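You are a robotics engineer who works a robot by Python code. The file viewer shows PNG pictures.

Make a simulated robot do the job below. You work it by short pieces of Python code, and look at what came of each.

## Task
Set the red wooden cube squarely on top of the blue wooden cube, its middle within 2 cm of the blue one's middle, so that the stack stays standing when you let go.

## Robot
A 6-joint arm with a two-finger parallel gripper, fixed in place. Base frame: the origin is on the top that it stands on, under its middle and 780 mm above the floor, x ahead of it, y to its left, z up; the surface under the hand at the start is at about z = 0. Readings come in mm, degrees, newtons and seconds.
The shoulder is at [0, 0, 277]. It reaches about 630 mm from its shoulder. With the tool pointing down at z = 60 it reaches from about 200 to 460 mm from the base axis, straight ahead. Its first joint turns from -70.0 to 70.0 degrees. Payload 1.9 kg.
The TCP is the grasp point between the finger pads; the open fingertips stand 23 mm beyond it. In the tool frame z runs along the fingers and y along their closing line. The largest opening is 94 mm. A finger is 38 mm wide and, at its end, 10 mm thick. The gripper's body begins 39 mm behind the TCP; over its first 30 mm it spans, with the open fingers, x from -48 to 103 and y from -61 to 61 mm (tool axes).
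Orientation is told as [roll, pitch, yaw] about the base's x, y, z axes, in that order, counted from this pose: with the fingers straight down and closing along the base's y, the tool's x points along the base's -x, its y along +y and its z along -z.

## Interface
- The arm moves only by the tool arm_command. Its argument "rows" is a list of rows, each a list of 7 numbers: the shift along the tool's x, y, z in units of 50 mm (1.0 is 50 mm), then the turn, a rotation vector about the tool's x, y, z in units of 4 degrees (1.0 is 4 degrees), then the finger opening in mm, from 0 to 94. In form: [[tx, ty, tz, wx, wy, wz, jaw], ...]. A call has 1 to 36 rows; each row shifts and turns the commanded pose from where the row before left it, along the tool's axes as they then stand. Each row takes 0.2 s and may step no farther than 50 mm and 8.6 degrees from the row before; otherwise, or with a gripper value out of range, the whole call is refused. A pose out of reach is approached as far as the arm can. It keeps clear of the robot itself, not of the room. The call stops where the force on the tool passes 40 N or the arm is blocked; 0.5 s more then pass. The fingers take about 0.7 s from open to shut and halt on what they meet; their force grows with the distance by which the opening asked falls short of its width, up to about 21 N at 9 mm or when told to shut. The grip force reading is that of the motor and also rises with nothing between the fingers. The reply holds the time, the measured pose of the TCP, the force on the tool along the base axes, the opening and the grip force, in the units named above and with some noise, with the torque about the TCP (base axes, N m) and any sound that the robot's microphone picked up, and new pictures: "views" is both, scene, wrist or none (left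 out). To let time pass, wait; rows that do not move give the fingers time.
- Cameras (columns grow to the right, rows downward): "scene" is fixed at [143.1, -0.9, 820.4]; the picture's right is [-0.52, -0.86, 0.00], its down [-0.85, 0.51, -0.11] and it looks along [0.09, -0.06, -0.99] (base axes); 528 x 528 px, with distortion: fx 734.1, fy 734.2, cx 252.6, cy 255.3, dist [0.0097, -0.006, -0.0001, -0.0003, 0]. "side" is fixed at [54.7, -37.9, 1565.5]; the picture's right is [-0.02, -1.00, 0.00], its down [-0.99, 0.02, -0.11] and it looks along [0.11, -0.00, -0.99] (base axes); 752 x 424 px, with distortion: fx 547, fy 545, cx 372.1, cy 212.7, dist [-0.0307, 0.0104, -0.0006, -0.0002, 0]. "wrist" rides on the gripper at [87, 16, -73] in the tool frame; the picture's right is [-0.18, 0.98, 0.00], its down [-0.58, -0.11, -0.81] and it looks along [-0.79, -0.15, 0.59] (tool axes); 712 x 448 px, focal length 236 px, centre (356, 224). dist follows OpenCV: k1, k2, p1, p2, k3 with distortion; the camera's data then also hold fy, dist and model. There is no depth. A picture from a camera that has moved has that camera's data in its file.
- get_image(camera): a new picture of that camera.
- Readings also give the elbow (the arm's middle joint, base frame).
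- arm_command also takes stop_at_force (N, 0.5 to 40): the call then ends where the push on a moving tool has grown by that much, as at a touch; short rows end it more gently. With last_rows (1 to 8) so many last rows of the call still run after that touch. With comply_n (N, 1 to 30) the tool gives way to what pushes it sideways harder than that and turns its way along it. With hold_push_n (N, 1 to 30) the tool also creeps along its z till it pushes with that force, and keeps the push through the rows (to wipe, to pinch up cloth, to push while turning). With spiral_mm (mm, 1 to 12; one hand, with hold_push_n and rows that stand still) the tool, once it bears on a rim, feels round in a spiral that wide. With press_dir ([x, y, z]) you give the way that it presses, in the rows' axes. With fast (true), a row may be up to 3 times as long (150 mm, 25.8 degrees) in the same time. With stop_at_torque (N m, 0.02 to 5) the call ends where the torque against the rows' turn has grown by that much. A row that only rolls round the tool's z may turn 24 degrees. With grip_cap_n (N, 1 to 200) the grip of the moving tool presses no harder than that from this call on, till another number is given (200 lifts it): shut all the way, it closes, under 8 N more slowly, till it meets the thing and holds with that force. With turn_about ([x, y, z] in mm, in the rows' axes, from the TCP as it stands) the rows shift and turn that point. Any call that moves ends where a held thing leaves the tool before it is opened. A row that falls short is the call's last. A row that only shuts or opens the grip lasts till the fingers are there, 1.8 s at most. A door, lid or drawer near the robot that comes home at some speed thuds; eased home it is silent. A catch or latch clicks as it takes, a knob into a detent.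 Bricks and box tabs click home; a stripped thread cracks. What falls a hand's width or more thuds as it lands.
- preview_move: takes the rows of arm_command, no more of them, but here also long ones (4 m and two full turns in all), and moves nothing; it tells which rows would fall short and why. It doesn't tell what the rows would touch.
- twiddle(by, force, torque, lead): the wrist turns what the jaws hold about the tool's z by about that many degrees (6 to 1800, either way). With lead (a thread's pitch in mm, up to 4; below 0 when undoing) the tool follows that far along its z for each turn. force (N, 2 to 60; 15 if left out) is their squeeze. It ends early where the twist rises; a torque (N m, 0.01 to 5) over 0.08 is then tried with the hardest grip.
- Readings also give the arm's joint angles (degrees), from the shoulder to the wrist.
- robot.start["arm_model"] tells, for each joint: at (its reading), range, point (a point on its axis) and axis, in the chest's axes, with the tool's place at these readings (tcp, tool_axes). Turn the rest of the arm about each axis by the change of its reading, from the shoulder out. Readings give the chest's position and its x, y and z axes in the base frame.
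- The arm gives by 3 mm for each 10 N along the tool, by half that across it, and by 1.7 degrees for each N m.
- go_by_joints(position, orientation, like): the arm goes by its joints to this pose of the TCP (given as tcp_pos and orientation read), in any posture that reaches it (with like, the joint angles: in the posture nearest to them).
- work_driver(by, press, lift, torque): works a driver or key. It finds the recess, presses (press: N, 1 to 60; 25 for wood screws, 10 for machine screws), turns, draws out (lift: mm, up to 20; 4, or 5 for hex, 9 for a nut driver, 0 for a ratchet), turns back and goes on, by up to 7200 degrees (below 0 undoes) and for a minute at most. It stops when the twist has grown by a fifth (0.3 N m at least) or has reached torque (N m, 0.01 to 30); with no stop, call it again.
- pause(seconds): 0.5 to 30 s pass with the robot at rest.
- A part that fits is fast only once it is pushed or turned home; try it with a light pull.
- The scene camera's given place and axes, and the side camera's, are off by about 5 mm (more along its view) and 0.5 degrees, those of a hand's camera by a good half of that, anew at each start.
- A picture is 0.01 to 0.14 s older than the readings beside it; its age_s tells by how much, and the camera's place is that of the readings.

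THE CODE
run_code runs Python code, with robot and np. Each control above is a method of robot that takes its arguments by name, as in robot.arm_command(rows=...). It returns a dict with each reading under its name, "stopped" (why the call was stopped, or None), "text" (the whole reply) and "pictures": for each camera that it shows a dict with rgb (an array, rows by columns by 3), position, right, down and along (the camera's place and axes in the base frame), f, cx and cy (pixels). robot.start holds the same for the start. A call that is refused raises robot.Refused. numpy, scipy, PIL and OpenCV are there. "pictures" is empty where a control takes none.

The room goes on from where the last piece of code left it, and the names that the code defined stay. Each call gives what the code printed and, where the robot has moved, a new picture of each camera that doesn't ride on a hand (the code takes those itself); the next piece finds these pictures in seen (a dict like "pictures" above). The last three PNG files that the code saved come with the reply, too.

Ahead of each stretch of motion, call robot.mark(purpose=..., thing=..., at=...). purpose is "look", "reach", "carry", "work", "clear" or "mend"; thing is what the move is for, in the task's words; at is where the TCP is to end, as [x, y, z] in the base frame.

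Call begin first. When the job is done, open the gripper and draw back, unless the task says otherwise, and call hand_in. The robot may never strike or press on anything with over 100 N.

Request:
begin()

```text
The code runs in /workdir/runs/start0.
t: 0.0
tcp_pos: [232.5, 144.3, 250.6]
orientation: [0.1, 0.1, 0.1]
force: [0.2, 0.1, 0.4]
wrist_torque: [-0.02, -0.04, 0.0]
grip_width: 94.1
grip_force: 0.0
joint angles: [-31.7, 16.1, 0.0, 109.9, -17.0, 63.1, 14.5]
elbow: [80.3, 48.2, 517.2]
chest position: [1.2, -0.2, 277.9]
chest axes: [[1.0, 0.0002, 0.0], [-0.0002, 1.0, 0.0], [0.0, 0.0, 1.0]]
at 0 s; pictures: scene, side
```

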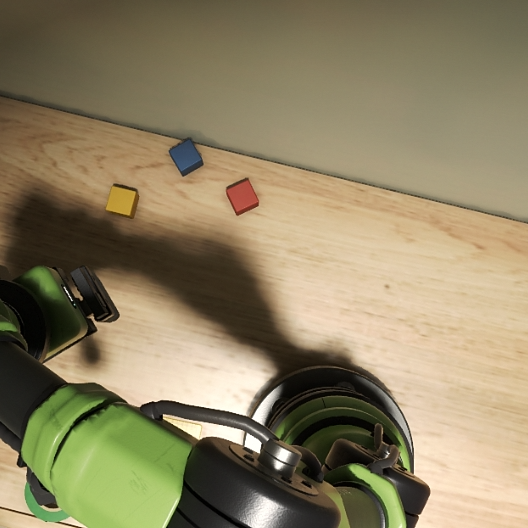

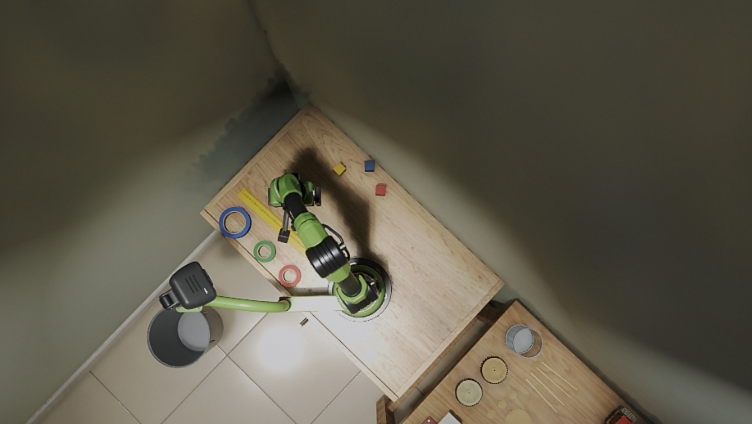

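```python
import cv2, json
from PIL import Image
print(robot.start.keys())
print(robot.start['arm_model'])
for k,p in robot.start['pictures'].items():
    print(k,{a:b for a,b in p.items() if a!='rgb'})
sc=robot.get_image(camera='scene')['pictures']['scene']
sd=robot.get_image(camera='side')['pictures']['side']
wr=robot.get_image(camera='wrist')['pictures']['wrist']
print({a:b for a,b in wr.items() if a!='rgb'})
def crop(p,box,s,name):
    im=Image.fromarray(np.asarray(p['rgb']).astype(np.uint8)).crop(box)
    im.resize((im.width*s,im.height*s),Image.BICUBIC).save(name)
crop(sc,(150,120,280,230),8,'a.png')
crop(sd,(310,130,430,220),8,'b.png')
crop(wr,(0,0,712,448),2,'c.png')
```

```text
dict_keys(['stopped', 'text', 't', 'tcp_pos', 'orientation', 'force', 'wrist_torque', 'grip_width', 'grip_force', 'joint angles', 'elbow', 'chest position', 'chest axes', 'pictures', 'arm_model'])
{'at': [-31.66, 16.14, 0.0, 109.9, -17.01, 63.15, 14.51], 'range': [[-68.0, 68.0], [-84.0, 118.0], [0.0, 0.0], [2.0, 147.0], [-164.0, 164.0], [-164.0, 164.0], [-172.0, 172.0]], 'point': [[0.0, 0.0, -107.0], [0.0, 0.0, 0.0], [18.3, 11.3, 74.3], [80.9, 49.9, 240.7], [137.6, 84.9, 222.3], [232.4, 143.3, 141.3], [232.4, 143.4, 81.3]], 'axis': [[0.0, 0.0, -1.0], [-0.5249, 0.8512, 0.0], [0.0, 0.0, 0.0], [-0.5249, 0.8512, 0.0], [0.6883, 0.4244, -0.5884], [-0.2172, 0.8388, -0.4992], [0.0, 0.0012, -1.0]], 'slides': [False, False, False, False, False, False, False], 'tcp': [232.4, 143.5, -25.7], 'tool_axes': [[-1.0, -0.0004, 0.0], [-0.0004, 1.0, 0.0012], [0.0, 0.0012, -1.0]]}
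scene {'position': array([143.1,  -0.9, 820.4]), 'right': array([-0.5175, -0.8557,  0.    ]), 'down': array([-0.8507,  0.5145, -0.1075]), 'along': array([ 0.092 , -0.0556, -0.9942]), 'f': 734.1, 'cx': 252.6, 'cy': 255.3, 'fy': 734.2, 'dist': array([ 0.0097, -0.006 , -0.0001, -0.0003,  0.    ]), 'model': 'radial', 'age_s': 0.128}
wrist {'position': array([144.5, 160.5, 326. ]), 'right': array([0.1831, 0.9831, 0.0014]), 'down': array([ 0.5829, -0.1097,  0.8051]), 'along': array([ 0.7916, -0.1467, -0.5932]), 'f': 235.7, 'cx': 356.0, 'cy': 224.0, 'age_s': 0.105}
side {'position': array([  54.7,  -37.9, 1565.5]), 'right': array([-0.0206, -0.9998,  0.    ]), 'down': array([-0.994 ,  0.0205, -0.1071]), 'along': array([ 0.1071, -0.0022, -0.9943]), 'f': 547.0, 'cx': 372.1, 'cy': 212.7, 'fy': 545.0, 'dist': array([-0.0307,  0.0104, -0.0006, -0.0002,  0.    ]), 'model': 'radial', 'age_s': 0.126}
{'position': array([144.5, 160.5, 326. ]), 'right': array([0.1831, 0.9831, 0.0014]), 'down': array([ 0.5829, -0.1097,  0.8051]), 'along': array([ 0.7916, -0.1467, -0.5932]), 'f': 235.7, 'cx': 356.0, 'cy': 224.0, 'age_s': 0.105}
at 0 s; pictures: a.png, b.png, c.png
```

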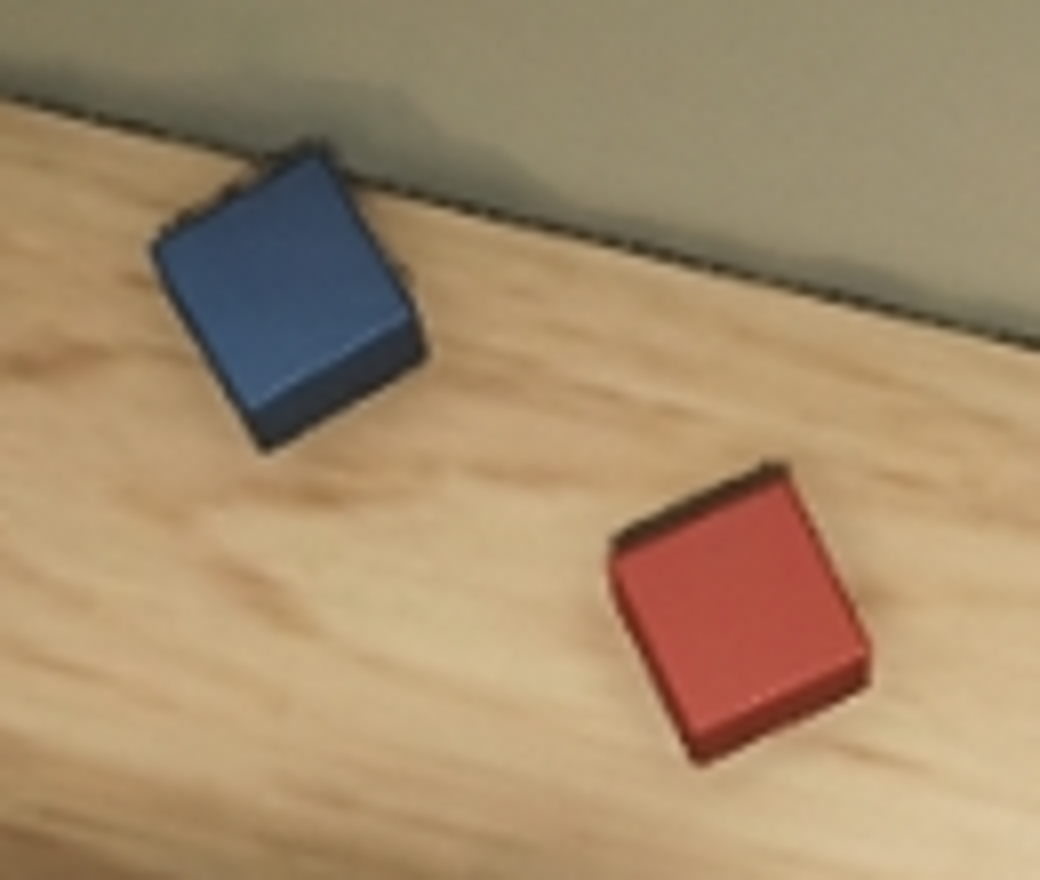

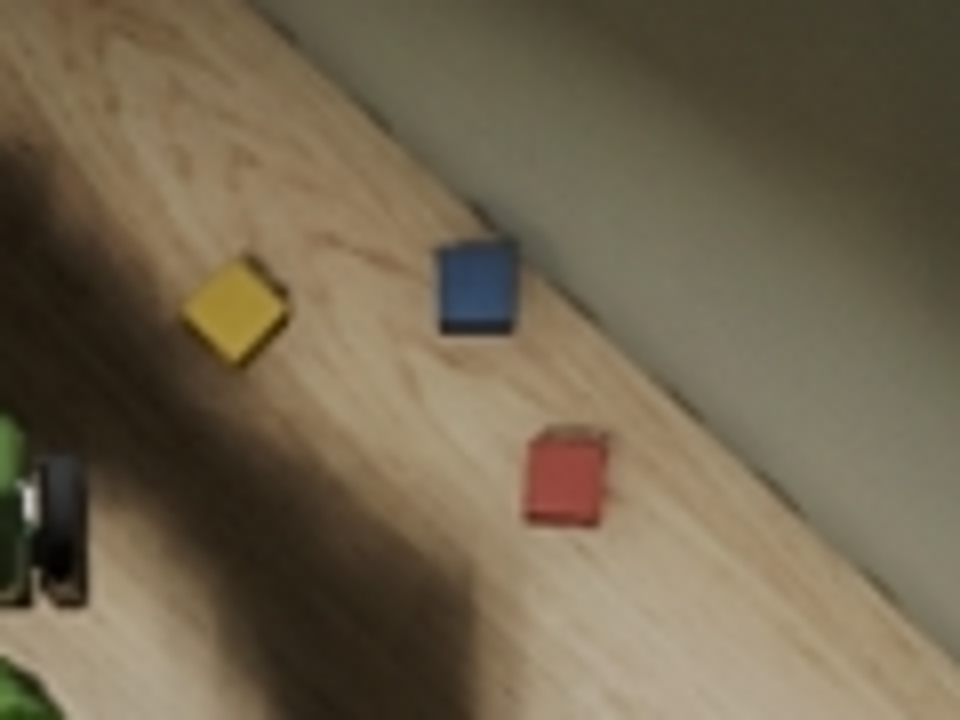

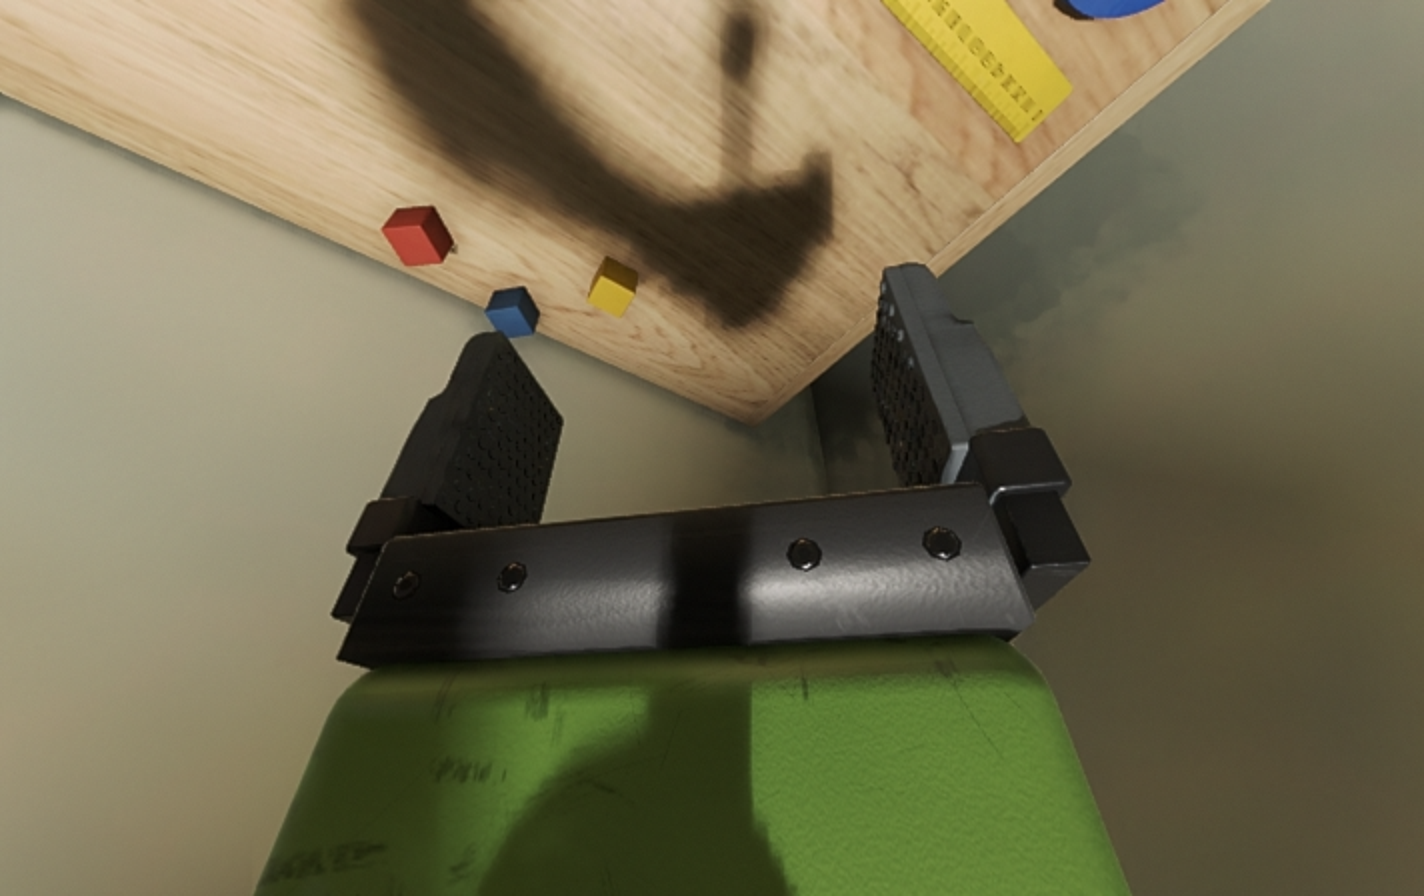

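```python
def ray(p,u,v):
    K=np.array([[p['f'],0,p['cx']],[0,p.get('fy',p['f']),p['cy']],[0,0,1.]])
    d=np.array(p.get('dist',np.zeros(5)),float)
    x,y=cv2.undistortPoints(np.array([[[u,v]]],float),K,d)[0,0]
    r=p['right']*x+p['down']*y+p['along']
    return r/np.linalg.norm(r)
def onz(p,u,v,z):
    r=ray(p,u,v); return p['position']+r*(z-p['position'][2])/r[2]
def proj(p,P):
    P=np.atleast_2d(np.array(P,float))
    K=np.array([[p['f'],0,p['cx']],[0,p.get('fy',p['f']),p['cy']],[0,0,1.]])
    d=np.array(p.get('dist',np.zeros(5)),float)
    Q=(P-p['position'])@np.array([p['right'],p['down'],p['along']]).T
    return cv2.projectPoints(Q,np.zeros(3),np.zeros(3),K,d)[0][:,0]
np.set_printoptions(precision=1,suppress=True)
def c2(pts,x0,y0,s): return [((a+.5)/s-.5+x0,(b+.5)/s-.5+y0) for a,b in pts]
blue=c2([(157,255),(315,152),(412,307),(251,411)],150,120,8)
red=c2([(614,562),(783,480),(868,648),(697,735)],150,120,8)
for n,c in (('blue',blue),('red',red)):
    P=np.array([onz(sc,u,v,25) for u,v in c]);print(n,P,P.mean(0))
    for i in range(4):
        d=P[(i+1)%4]-P[i];print(np.linalg.norm(d),np.degrees(np.arctan2(d[1],d[0])))
print('edge')
for u,v in [(0,95),(150,131.5),(280,163),(527,222)]: print(onz(sc,u,v,0))
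for u,v in [(309,105),(504,283)]: print(onz(sd,u,v,0))
for u,v in [(0,46),(376,213)]: print(onz(wr,u,v,0))
print(onz(sd,310+478/8-.5,130+283/8-.5,25),onz(sd,310+565/8-.5,130+476/8-.5,25),onz(sd,310+235/8-.5,130+310/8-.5,25))
crop(wr,(170,80,340,190),7,'a.png')
crop(sd,(180,0,560,330),3,'b.png')
crop(sc,(0,0,528,528),2,'c.png')
```

```text
blue [[363.3 -26.2  25. ]
 [364.6 -52.3  25. ]
 [338.8 -52.6  25. ]
 [337.7 -26.2  25. ]] [351.1 -39.3  25. ]
26.152102579664213 -87.28961596654166
25.776160722281507 -179.3298302743329
26.498750803756003 92.3583382328482
25.62818400749365 -0.11619078938358529
red [[293.7 -58.1  25. ]
 [291.5 -84.   25. ]
 [265.3 -81.8  25. ]
 [267.1 -55.5  25. ]] [279.4 -69.8  25. ]
25.912651172191943 -94.89216630979392
26.20839034745447 175.32239428586854
26.38947833639669 86.11025671727053
26.672513583094624 -5.696972804361424
edge
[527.7 105.7   0. ]
[401.7 -20.1   0. ]
[ 293.4 -128.2    0. ]
[  91.1 -331.3    0. ]
[547.2 137.8   0. ]
[  13.6 -412.5    0. ]
[ 164.8 -259.1    0. ]
[547.7 130.4   0. ]
[358.8 -36.   25. ] [288.2 -65.5  25. ] [350.8  51.   25. ]
at 0 s; pictures: a.png, b.png, c.png
```

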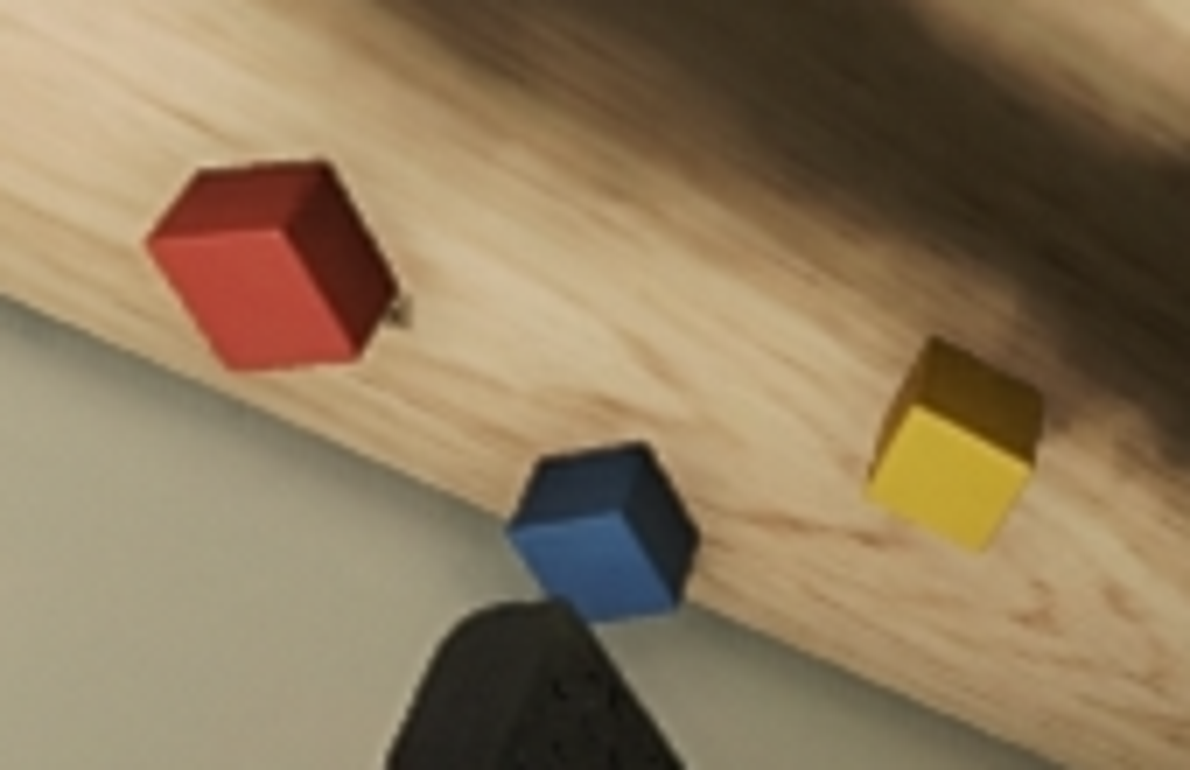

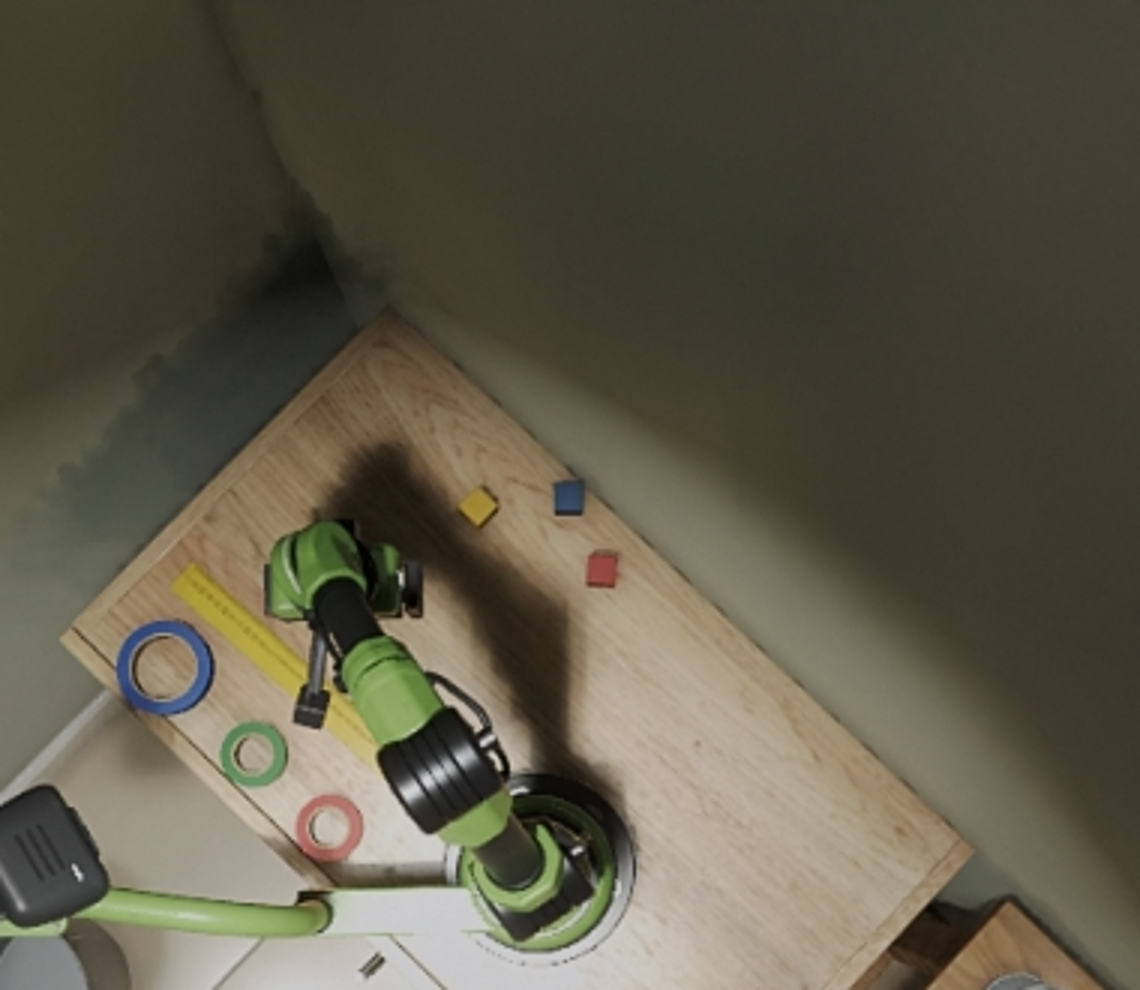

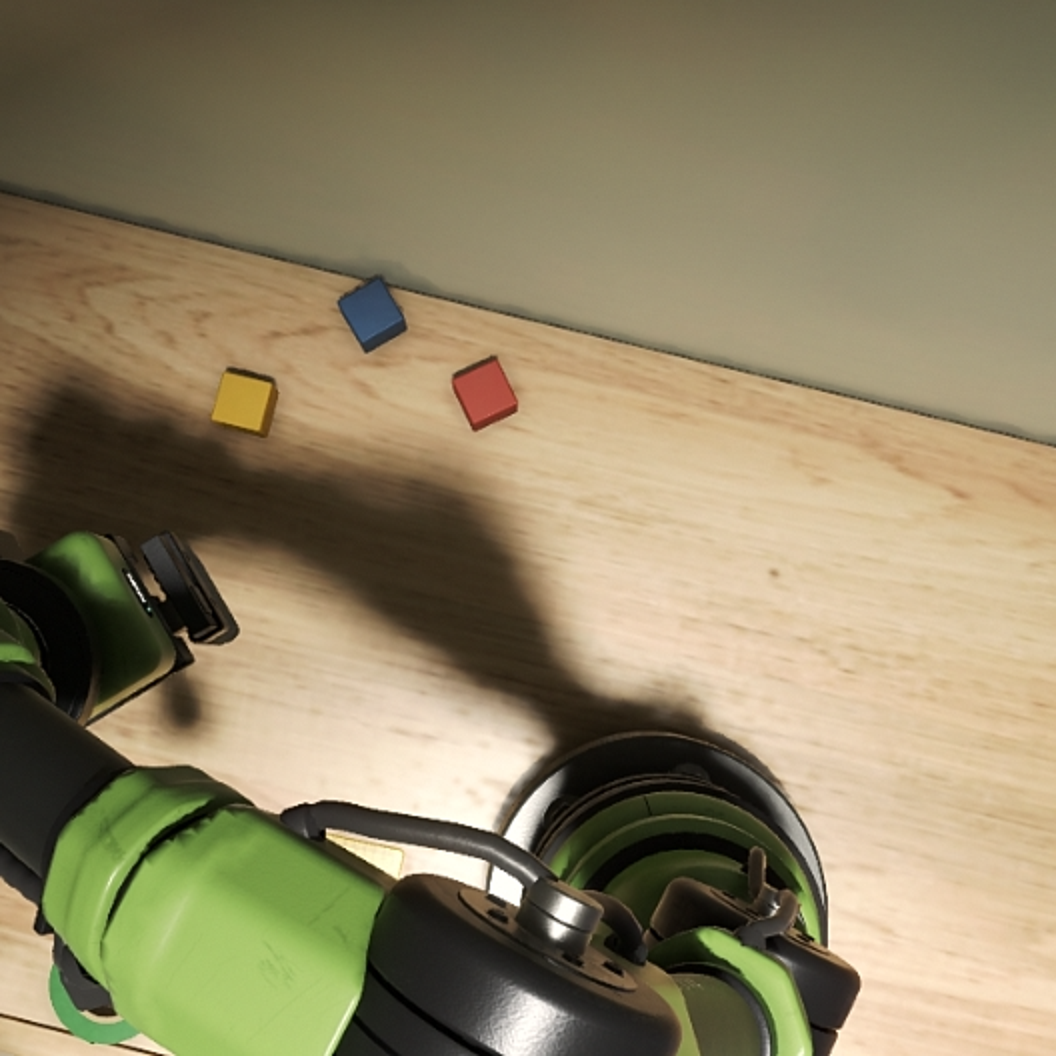

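```python
def avg(cam,n=8):
    ps=[robot.get_image(camera=cam)['pictures'][cam] for _ in range(n)]
    p=dict(ps[-1]); p['rgb']=np.mean([np.asarray(q['rgb'],float) for q in ps],0); return p
sc0=avg('scene');sd0=avg('side');wr0=avg('wrist')
def cropn(p,box,s,name,lo=1,hi=99,g=1.0):
    a=np.asarray(p['rgb'],float)[box[1]:box[3],box[0]:box[2]]
    l,h=np.percentile(a,lo),np.percentile(a,hi)
    a=np.clip((a-l)/(h-l),0,1)**g
    a=cv2.resize(a,None,fx=s,fy=s,interpolation=cv2.INTER_CUBIC)
    Image.fromarray((np.clip(a,0,1)*255).astype(np.uint8)).save(name)
cropn(sd0,(220,0,350,130),8,'a.png',0,88)
cropn(wr0,(360,170,450,260),10,'b.png',0,90)
cropn(sd0,(440,240,752,424),4,'c.png',0,99,0.7)
```

```text
at 0 s; pictures: a.png, b.png, c.png
```

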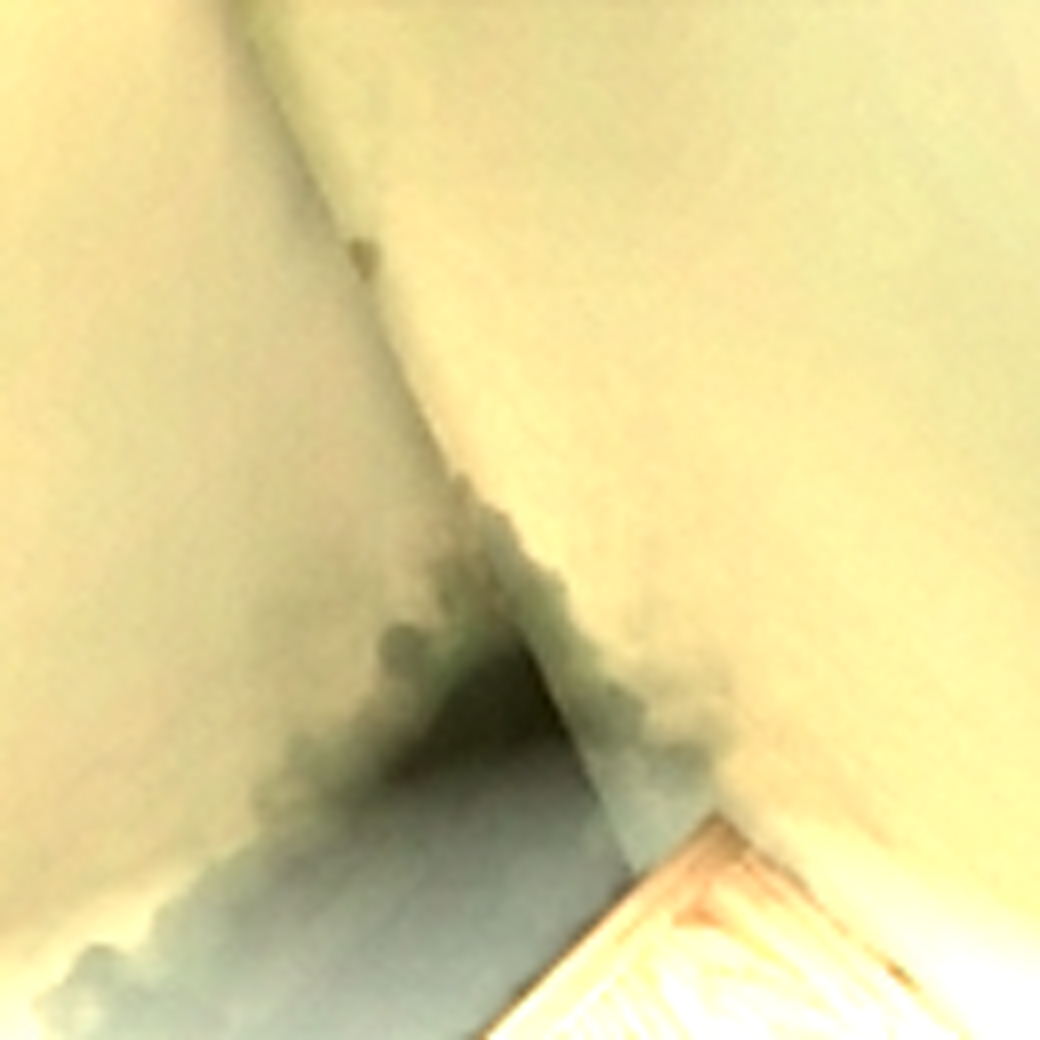

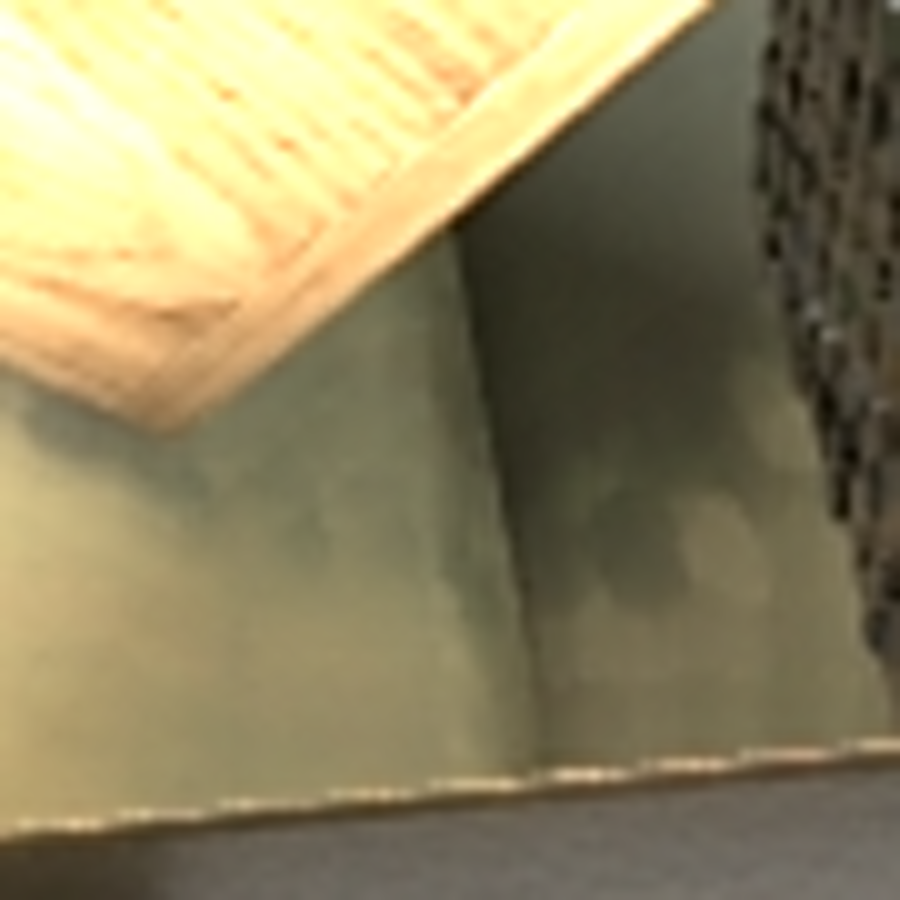

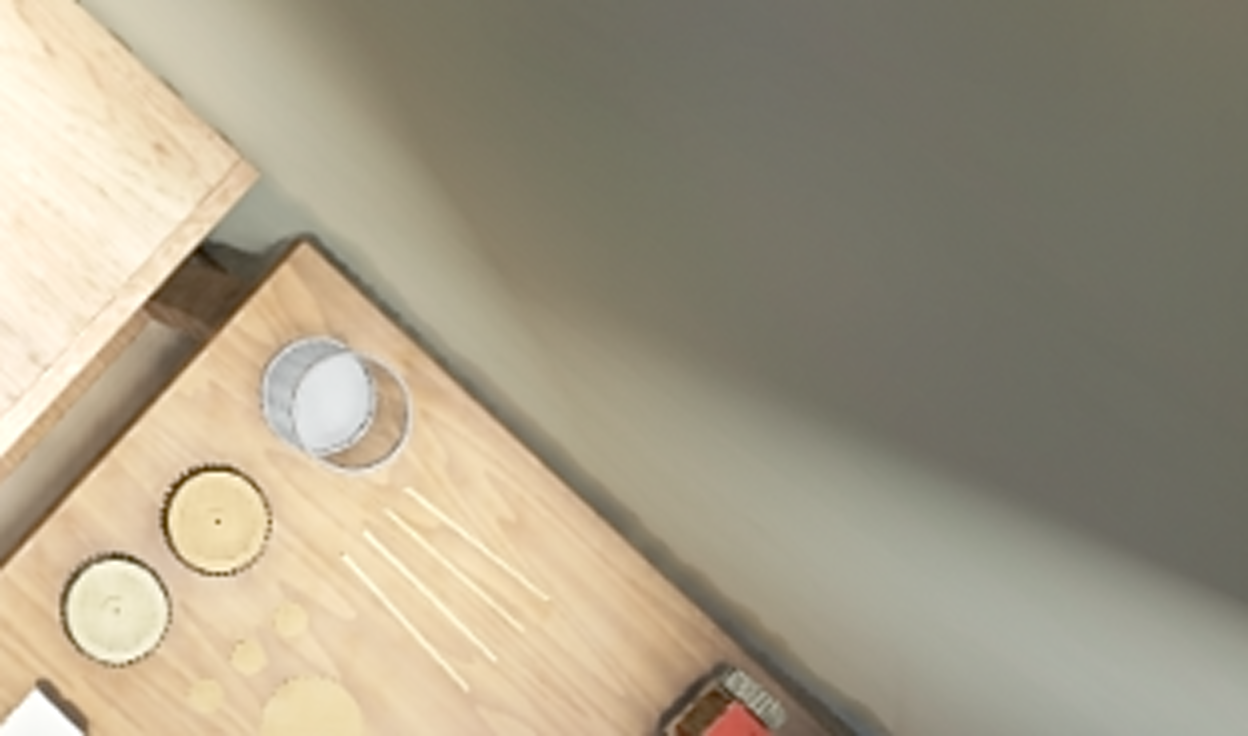

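```python
n=np.array([1,-1,0])/2**.5; m=np.array([1,1,0])/2**.5
A=c2([(634,870),(580,762),(527,650),(445,470),(330,225)],220,0,8)
B=c2([(457,235),(497,470),(527,620)],360,170,10)
def az(p,pts): 
    return [np.degrees(np.arctan2(*ray(p,u,v)[[1,0]])) for u,v in pts]
print(az(sd0,A),az(wr0,B))
a=np.radians(np.mean(az(sd0,A)[:3]));b=np.radians(np.mean(az(wr0,B)))
t=np.linalg.solve(np.array([[np.cos(a),-np.cos(b)],[np.sin(a),-np.sin(b)]]),(wr0['position']-sd0['position'])[:2])
C=sd0['position'][:2]+t[0]*np.array([np.cos(a),np.sin(a)]);print(C,C@n[:2],C@m[:2])
for p,pt in ((sd0,c2([(717,813)],220,0,8)[0]),(wr0,c2([(168,437)],360,170,10)[0])):
    P=onz(p,*pt,0);print('table corner',P,P@n,P@m)
cropn(sd0,(0,200,260,424),5,'a.png',0,99,0.7)
cropn(sc0,(150,110,290,230),8,'b.png',0,99,1)
```

```text
[np.float64(23.07257658137382), np.float64(23.259151629290287), np.float64(23.331030750087226), np.float64(23.338532609816905), np.float64(23.430101032847794)] [np.float64(5.54440700627921), np.float64(5.530705475826858), np.float64(5.644610356039001)]
[626.8 207.6] 296.4704134517397 590.0135011208939
table corner [558.8 137.2   0. ] 298.1337687540417 492.1190842220488
table corner [548.7 131.1   0. ] 295.2766083349841 480.6657590561614
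at 0 s; pictures: a.png, b.png
```

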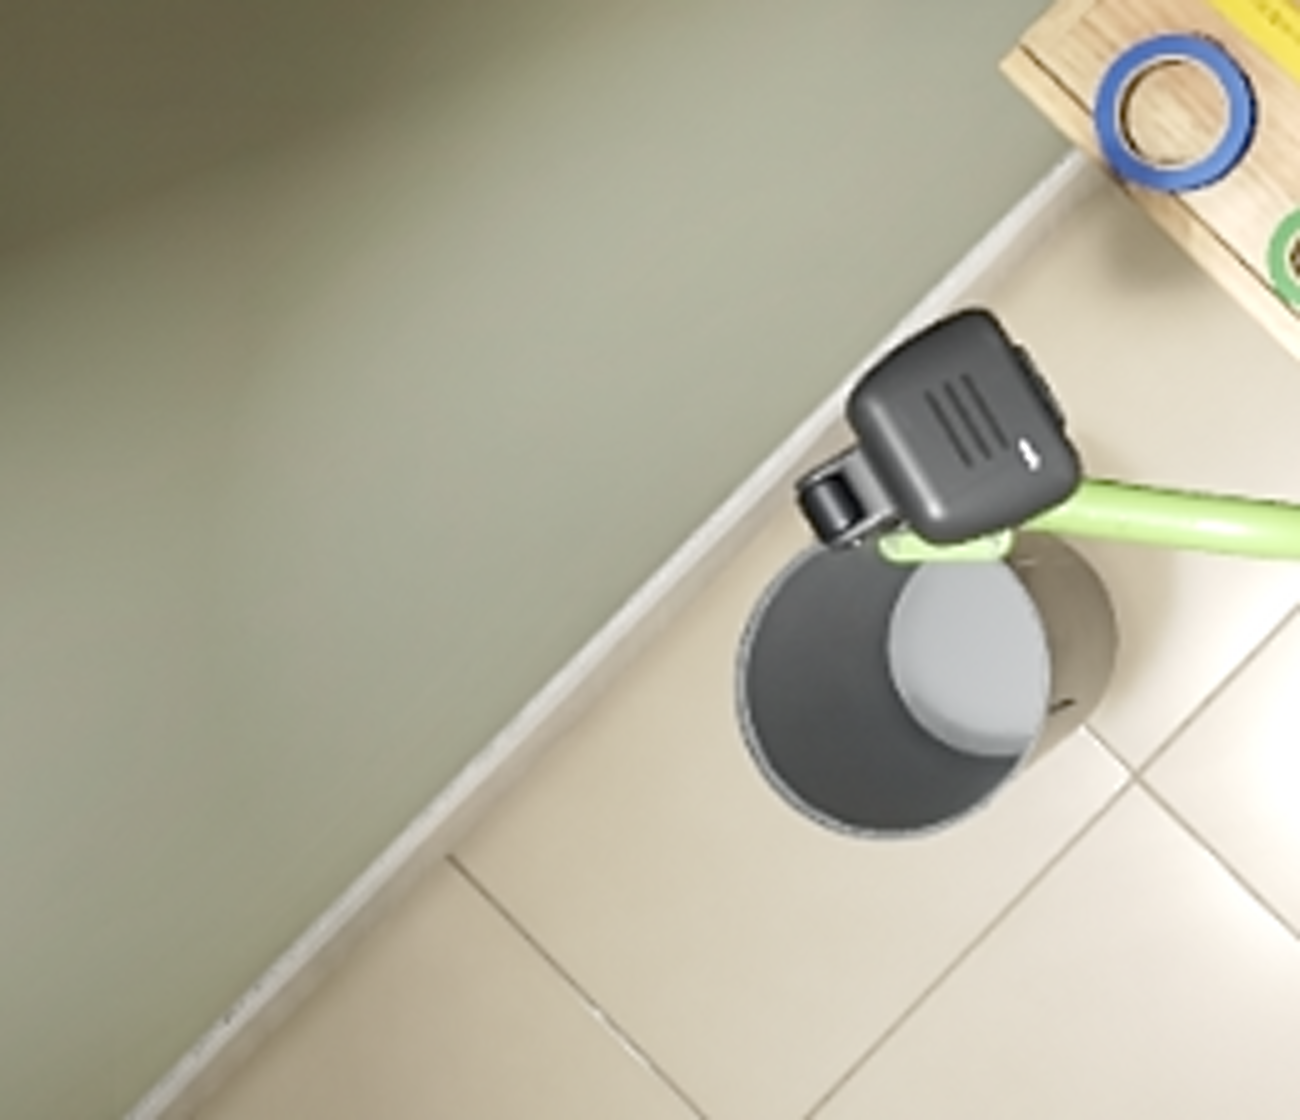

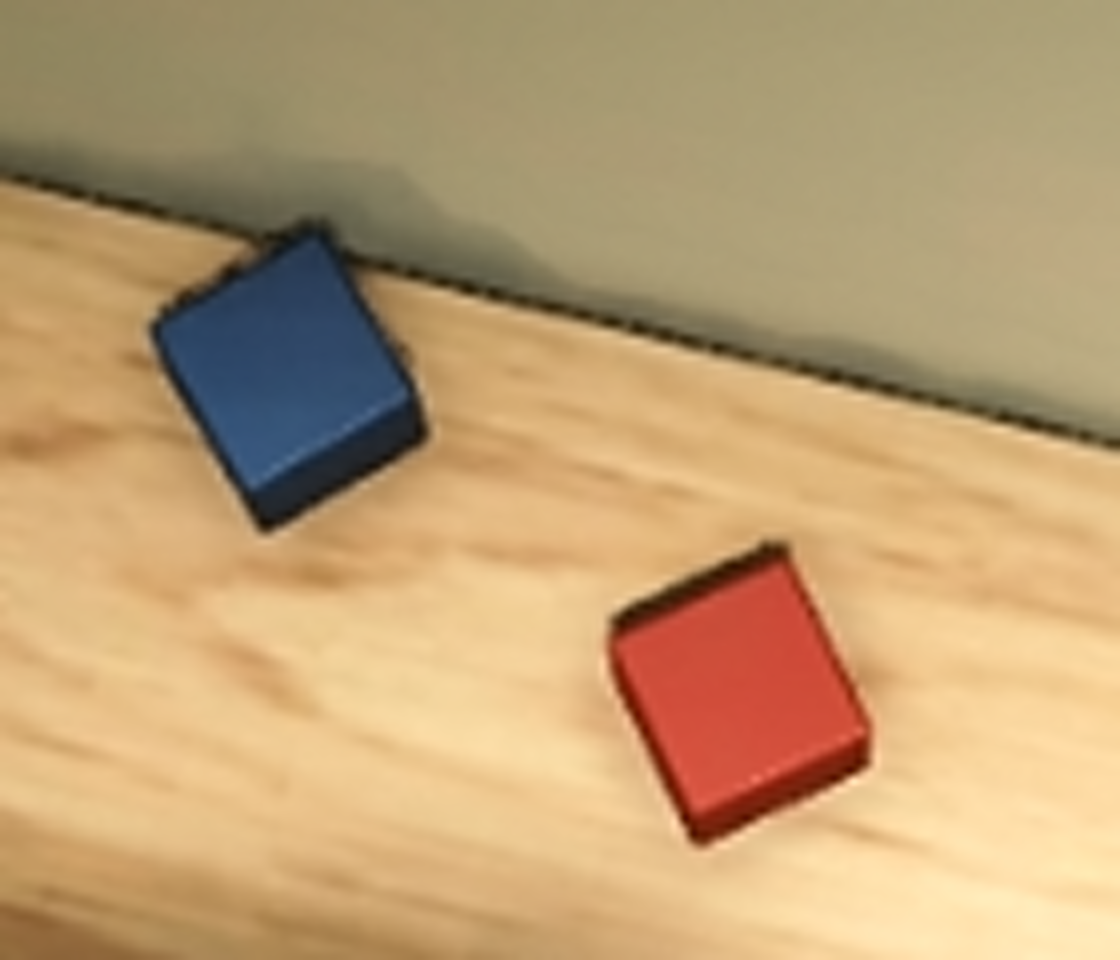

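```python
from scipy.spatial.transform import Rotation as Rot
R0=np.diag([-1.,1,-1])
def Rof(o): return Rot.from_euler('xyz',o,degrees=True).as_matrix()@R0
T0=np.array(robot.start['tcp_pos']);Rs=Rof(robot.start['orientation'])
print('cam in tool',Rs.T@(wr0['position']-T0))
def tray(u,v): return Rs.T@(wr0['position']-T0), Rs.T@ray(wr0,u,v)
def ton(u,v,ax,val):
    o,r=tray(u,v); return o+r*(val-o[ax])/r[ax]
cropn(wr0,(150,150,310,350),6,'a.png',0,90,0.5)
cropn(wr0,(410,120,570,340),6,'b.png',0,99,0.6)
def overlay(p,box,s,name,polys,g=0.7,cols=None):
    a=np.asarray(p['rgb'],float)[box[1]:box[3],box[0]:box[2]]/255
    a=(np.clip(cv2.resize(a**g,None,fx=s,fy=s,interpolation=cv2.INTER_CUBIC),0,1)*255).astype(np.uint8).copy()
    C=cols or [(255,0,0),(0,255,255),(255,0,255),(255,255,0),(0,0,255)]
    for i,P in enumerate(polys):
        q=(proj(p,P)-np.array(box[:2])+.5)*s-.5
        cv2.polylines(a,[np.round(q*16).astype(np.int32)],False,C[i%len(C)],1,cv2.LINE_AA,4)
    if name: Image.fromarray(a).save(name)
    return a
def rect(x0,x1,y0,y1,z,T=T0,R=Rs): return T+np.array([[x0,y0,z],[x1,y0,z],[x1,y1,z],[x0,y1,z],[x0,y0,z]])@R.T
pl=[rect(-48,103,-61,61,-39),rect(-48,103,-61,61,-69),rect(-19,19,-57,-47,23)]
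a=overlay(sd0,(250,160,340,260),9,None,pl);b=overlay(sc0,(0,230,135,380),6,None,pl)
Image.fromarray(np.hstack([a,b])).save('c.png')
```

```text
cam in tool [ 88.1  16.5 -75.2]
at 0 s; pictures: a.png, b.png, c.png
```

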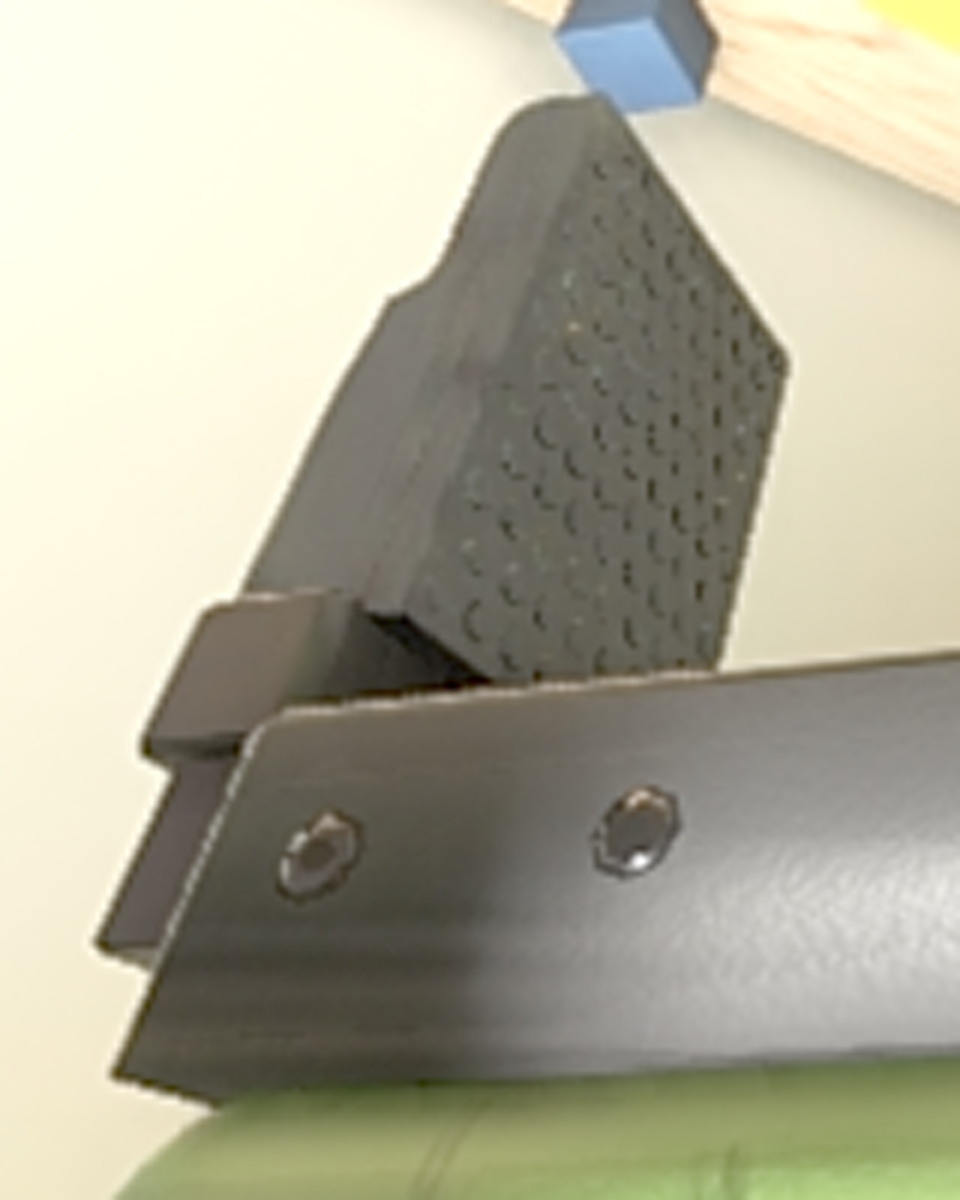

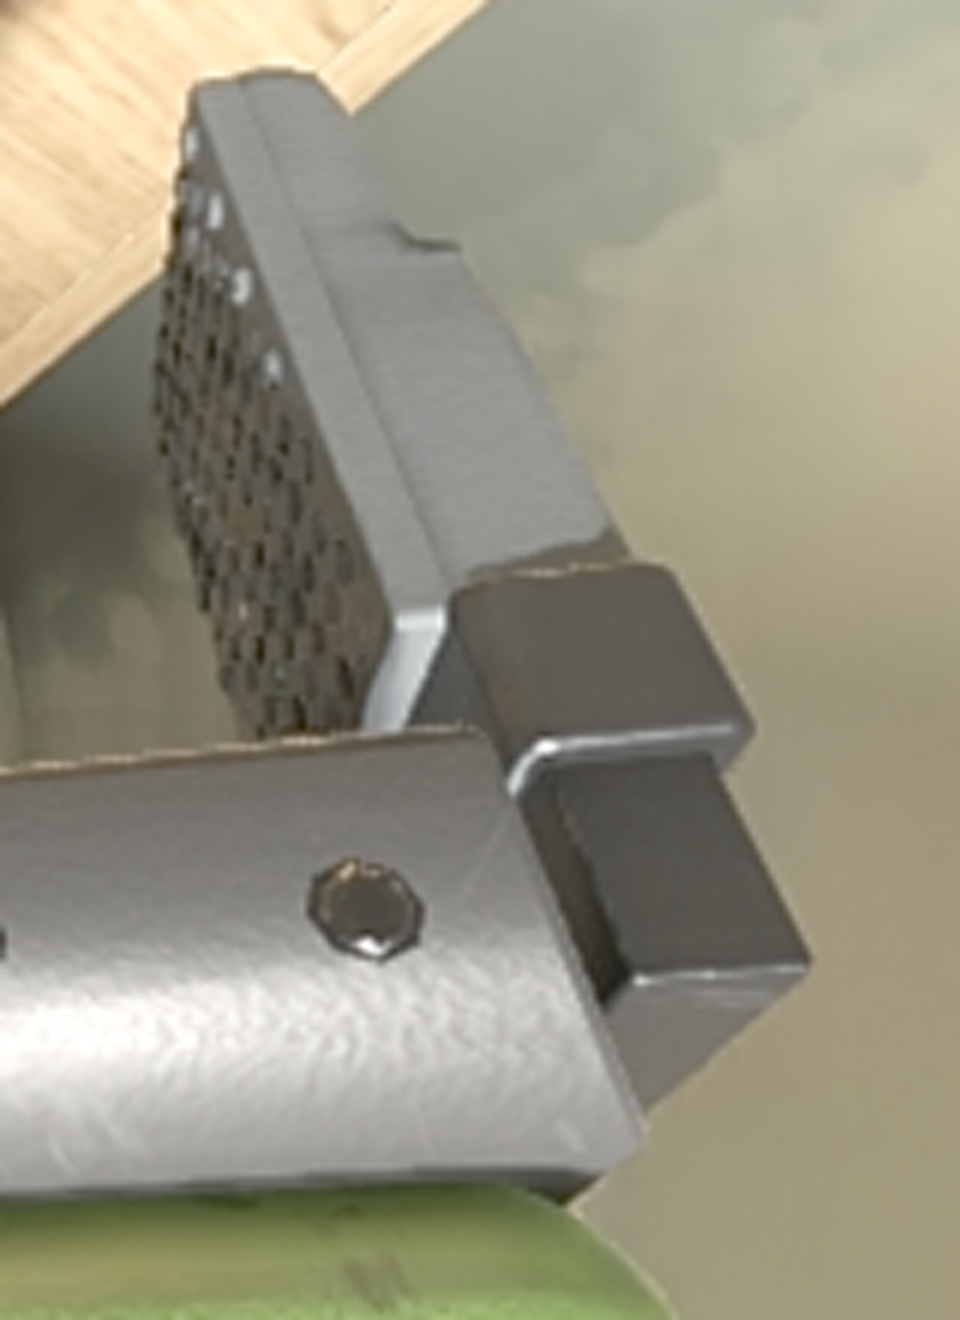

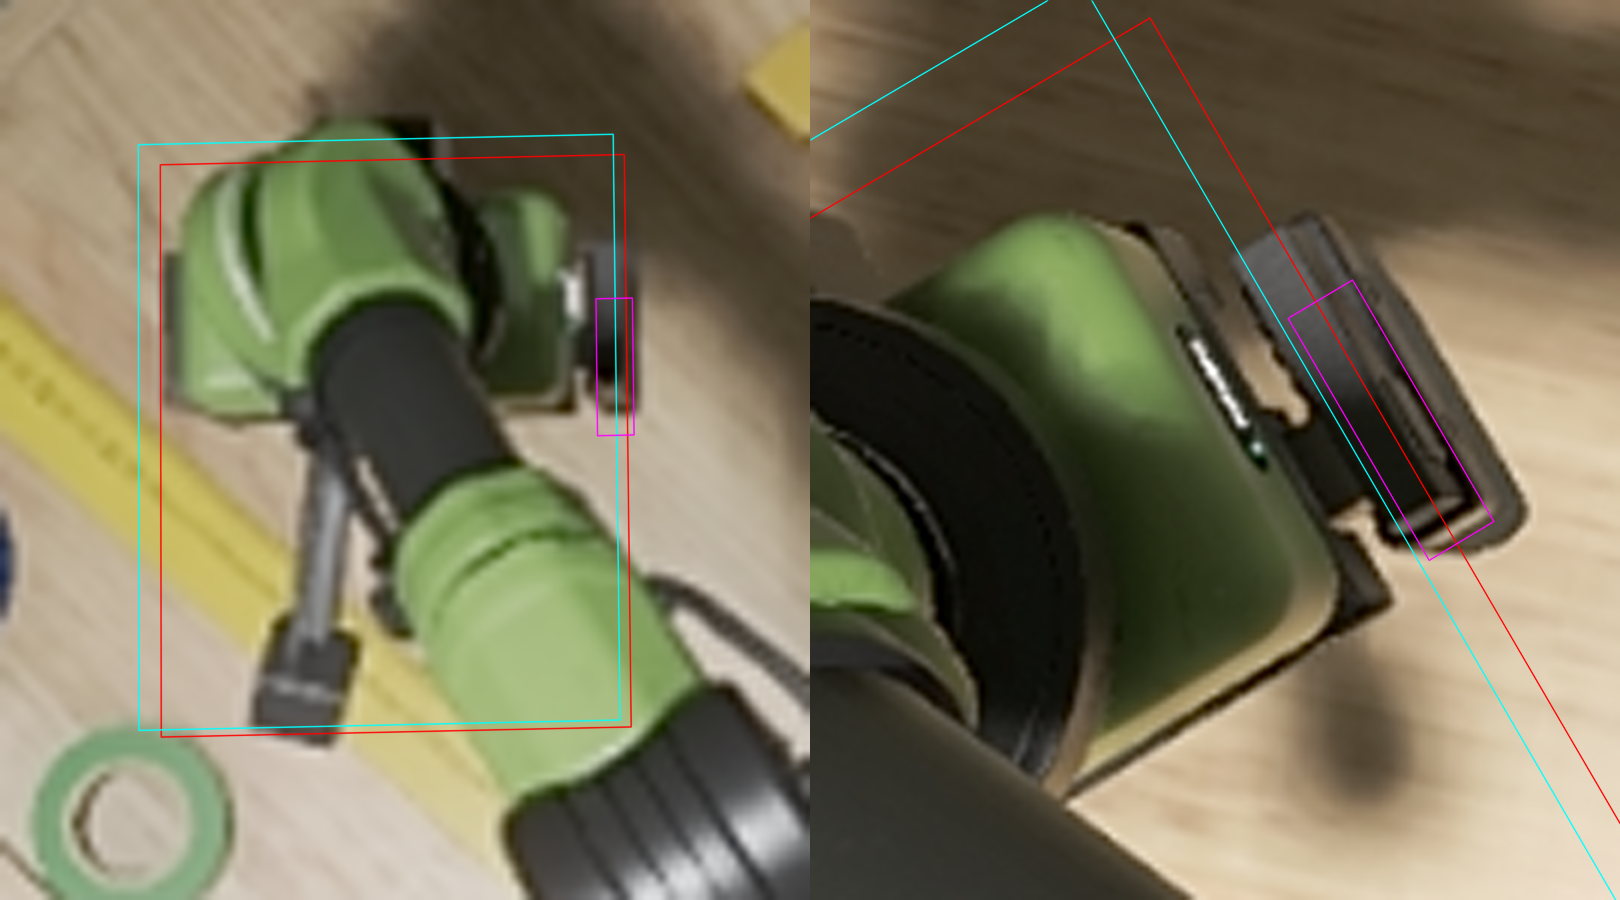

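```python
L=lambda u,v:c2([(u,v)],150,150,6)[0]
Rr=lambda u,v:c2([(u,v)],410,120,6)[0]
print('left pad corners (y=-47)')
for q in [(600,92),(792,368),(405,615)]: print(ton(*L(*q),1,-47))
print('right pad (y=47)')
for q in [(195,85),(153,400),(392,622)]: print(ton(*Rr(*q),1,47))
print('x=19')
for q in [(600,92),(510,110),(437,270),(388,300),(240,595),(405,615),(205,608),(142,745)]: print(ton(*L(*q),0,19))
for q in [(195,85),(315,72),(400,228),(460,248),(635,560),(392,622),(668,566),(752,722)]: print(ton(*Rr(*q),0,19))
print('rail')
for x in (22,25,28,30):
    print(x,[ton(*L(*q),0,x) for q in [(265,715),(112,1075)]],[ton(*Rr(*q),0,x) for q in [(483,730),(645,1140)]])
def tri(obs):
    A=np.zeros((3,3));b=np.zeros(3)
    for p,(u,v) in obs:
        r=ray(p,u,v);M=np.eye(3)-np.outer(r,r);A+=M;b+=M@p['position']
    return np.linalg.solve(A,b)
S=lambda u,v:c2([(u-810,v)],0,230,6)[0]
for z in (-40,-55,-70,-90):
    print(z,[Rs.T@(onz(sc0,*S(*q),T0[2]-z)-T0) for q in [(1392,602),(1150,222),(1337,590),(1300,640),(1050,212),(940,265),(850,225),(1110,590)]])
D=lambda u,v:c2([(u,v)],250,160,9)[0]
for z in (-55,):
    print(z,[Rs.T@(onz(sd0,*D(*q),T0[2]-z)-T0) for q in [(432,120),(320,120),(572,410),(570,200),(520,190),(640,300),(165,300),(255,725),(335,745),(358,645)]])
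cropn(wr0,(180,90,330,180),9,'a.png',0,100,0.8)
cropn(sc0,(95,125,270,225),8,'b.png',0,100,0.8)
```

```text
left pad corners (y=-47)
[ 24.9 -47.   13.9]
[-10.2 -47.   13.9]
[ 23.6 -47.  -32.8]
right pad (y=47)
[10.8 47.  33.9]
[-29.1  47.   35.8]
[ 10.4  47.  -23. ]
x=19
[ 19.  -52.9  22.2]
[ 19.  -61.3  21.7]
[ 19.  -61.3   2.5]
[ 19.  -64.6  -0.1]
[ 19.  -65.2 -26.8]
[ 19.  -51.6 -29.7]
[ 19.  -67.5 -27.5]
[ 19.  -67.2 -37.5]
[19.  43.8 22.4]
[19.  52.3 21.6]
[19.  53.1  3.1]
[19.  56.1  0.3]
[ 19.   56.9 -26.3]
[ 19.   43.6 -28.8]
[ 19.   58.3 -27. ]
[ 19.   58.4 -37. ]
rail
22 [array([ 22. , -55.7, -37.8]), array([ 22. , -55.3, -58.2])] [array([ 22. ,  44.8, -37.8]), array([ 22. ,  44.7, -57.7])]
25 [array([ 25. , -52.4, -39.5]), array([ 25. , -52. , -58.9])] [array([ 25. ,  43.5, -39.5]), array([ 25. ,  43.5, -58.5])]
28 [array([ 28. , -49.1, -41.2]), array([ 28. , -48.7, -59.7])] [array([ 28. ,  42.2, -41.2]), array([ 28. ,  42.2, -59.3])]
30 [array([ 30. , -46.9, -42.4]), array([ 30. , -46.6, -60.2])] [array([ 30. ,  41.3, -42.3]), array([ 30. ,  41.3, -59.9])]
-40 [array([ 28.7, -51.1, -40. ]), array([-26. , -48.9, -40.1]), array([ 24. , -46.1, -40. ]), array([ 26.9, -39.4, -40. ]), array([-33.3, -39.2, -40.1]), array([-34.6, -24.7, -40.1]), array([-44.4, -17.8, -40.1]), array([  9.9, -23. , -40. ])]
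-55 [array([ 30.4, -53.7, -55. ]), array([-22.7, -51.6, -55.1]), array([ 25.9, -48.9, -55. ]), array([ 28.7, -42.4, -55. ]), array([-29.8, -42.2, -55.1]), array([-31.1, -28.1, -55.1]), array([-40.6, -21.4, -55.1]), array([ 12.2, -26.4, -55. ])]
-70 [array([ 32.2, -56.3, -70. ]), array([-19.4, -54.3, -70.1]), array([ 27.8, -51.7, -70. ]), array([ 30.5, -45.3, -70. ]), array([-26.3, -45.1, -70.1]), array([-27.5, -31.5, -70.1]), array([-36.8, -25. , -70.1]), array([ 14.5, -29.8, -70. ])]
-90 [array([ 34.5, -59.8, -90. ]), array([-15. , -57.9, -90.1]), array([ 30.3, -55.4, -90. ]), array([ 32.9, -49.3, -90. ]), array([-21.6, -49.1, -90.1]), array([-22.8, -36. , -90.1]), array([-31.7, -29.7, -90.1]), array([ 17.6, -34.4, -90. ])]
-55 [array([-55.2, -12.8, -55.1]), array([-55.9,  16.3, -55.1]), array([ 21.7, -48.4, -55. ]), array([-33.3, -48.4, -55.1]), array([-36.2, -35.5, -55.1]), array([ -6.7, -66.2, -55.1]), array([ -9.4,  56.7, -54.9]), array([101.5,  33.8, -54.8]), array([107.1,  13.3, -54.8]), array([ 81.4,   7.3, -54.8])]
at 0 s; pictures: a.png, b.png
```

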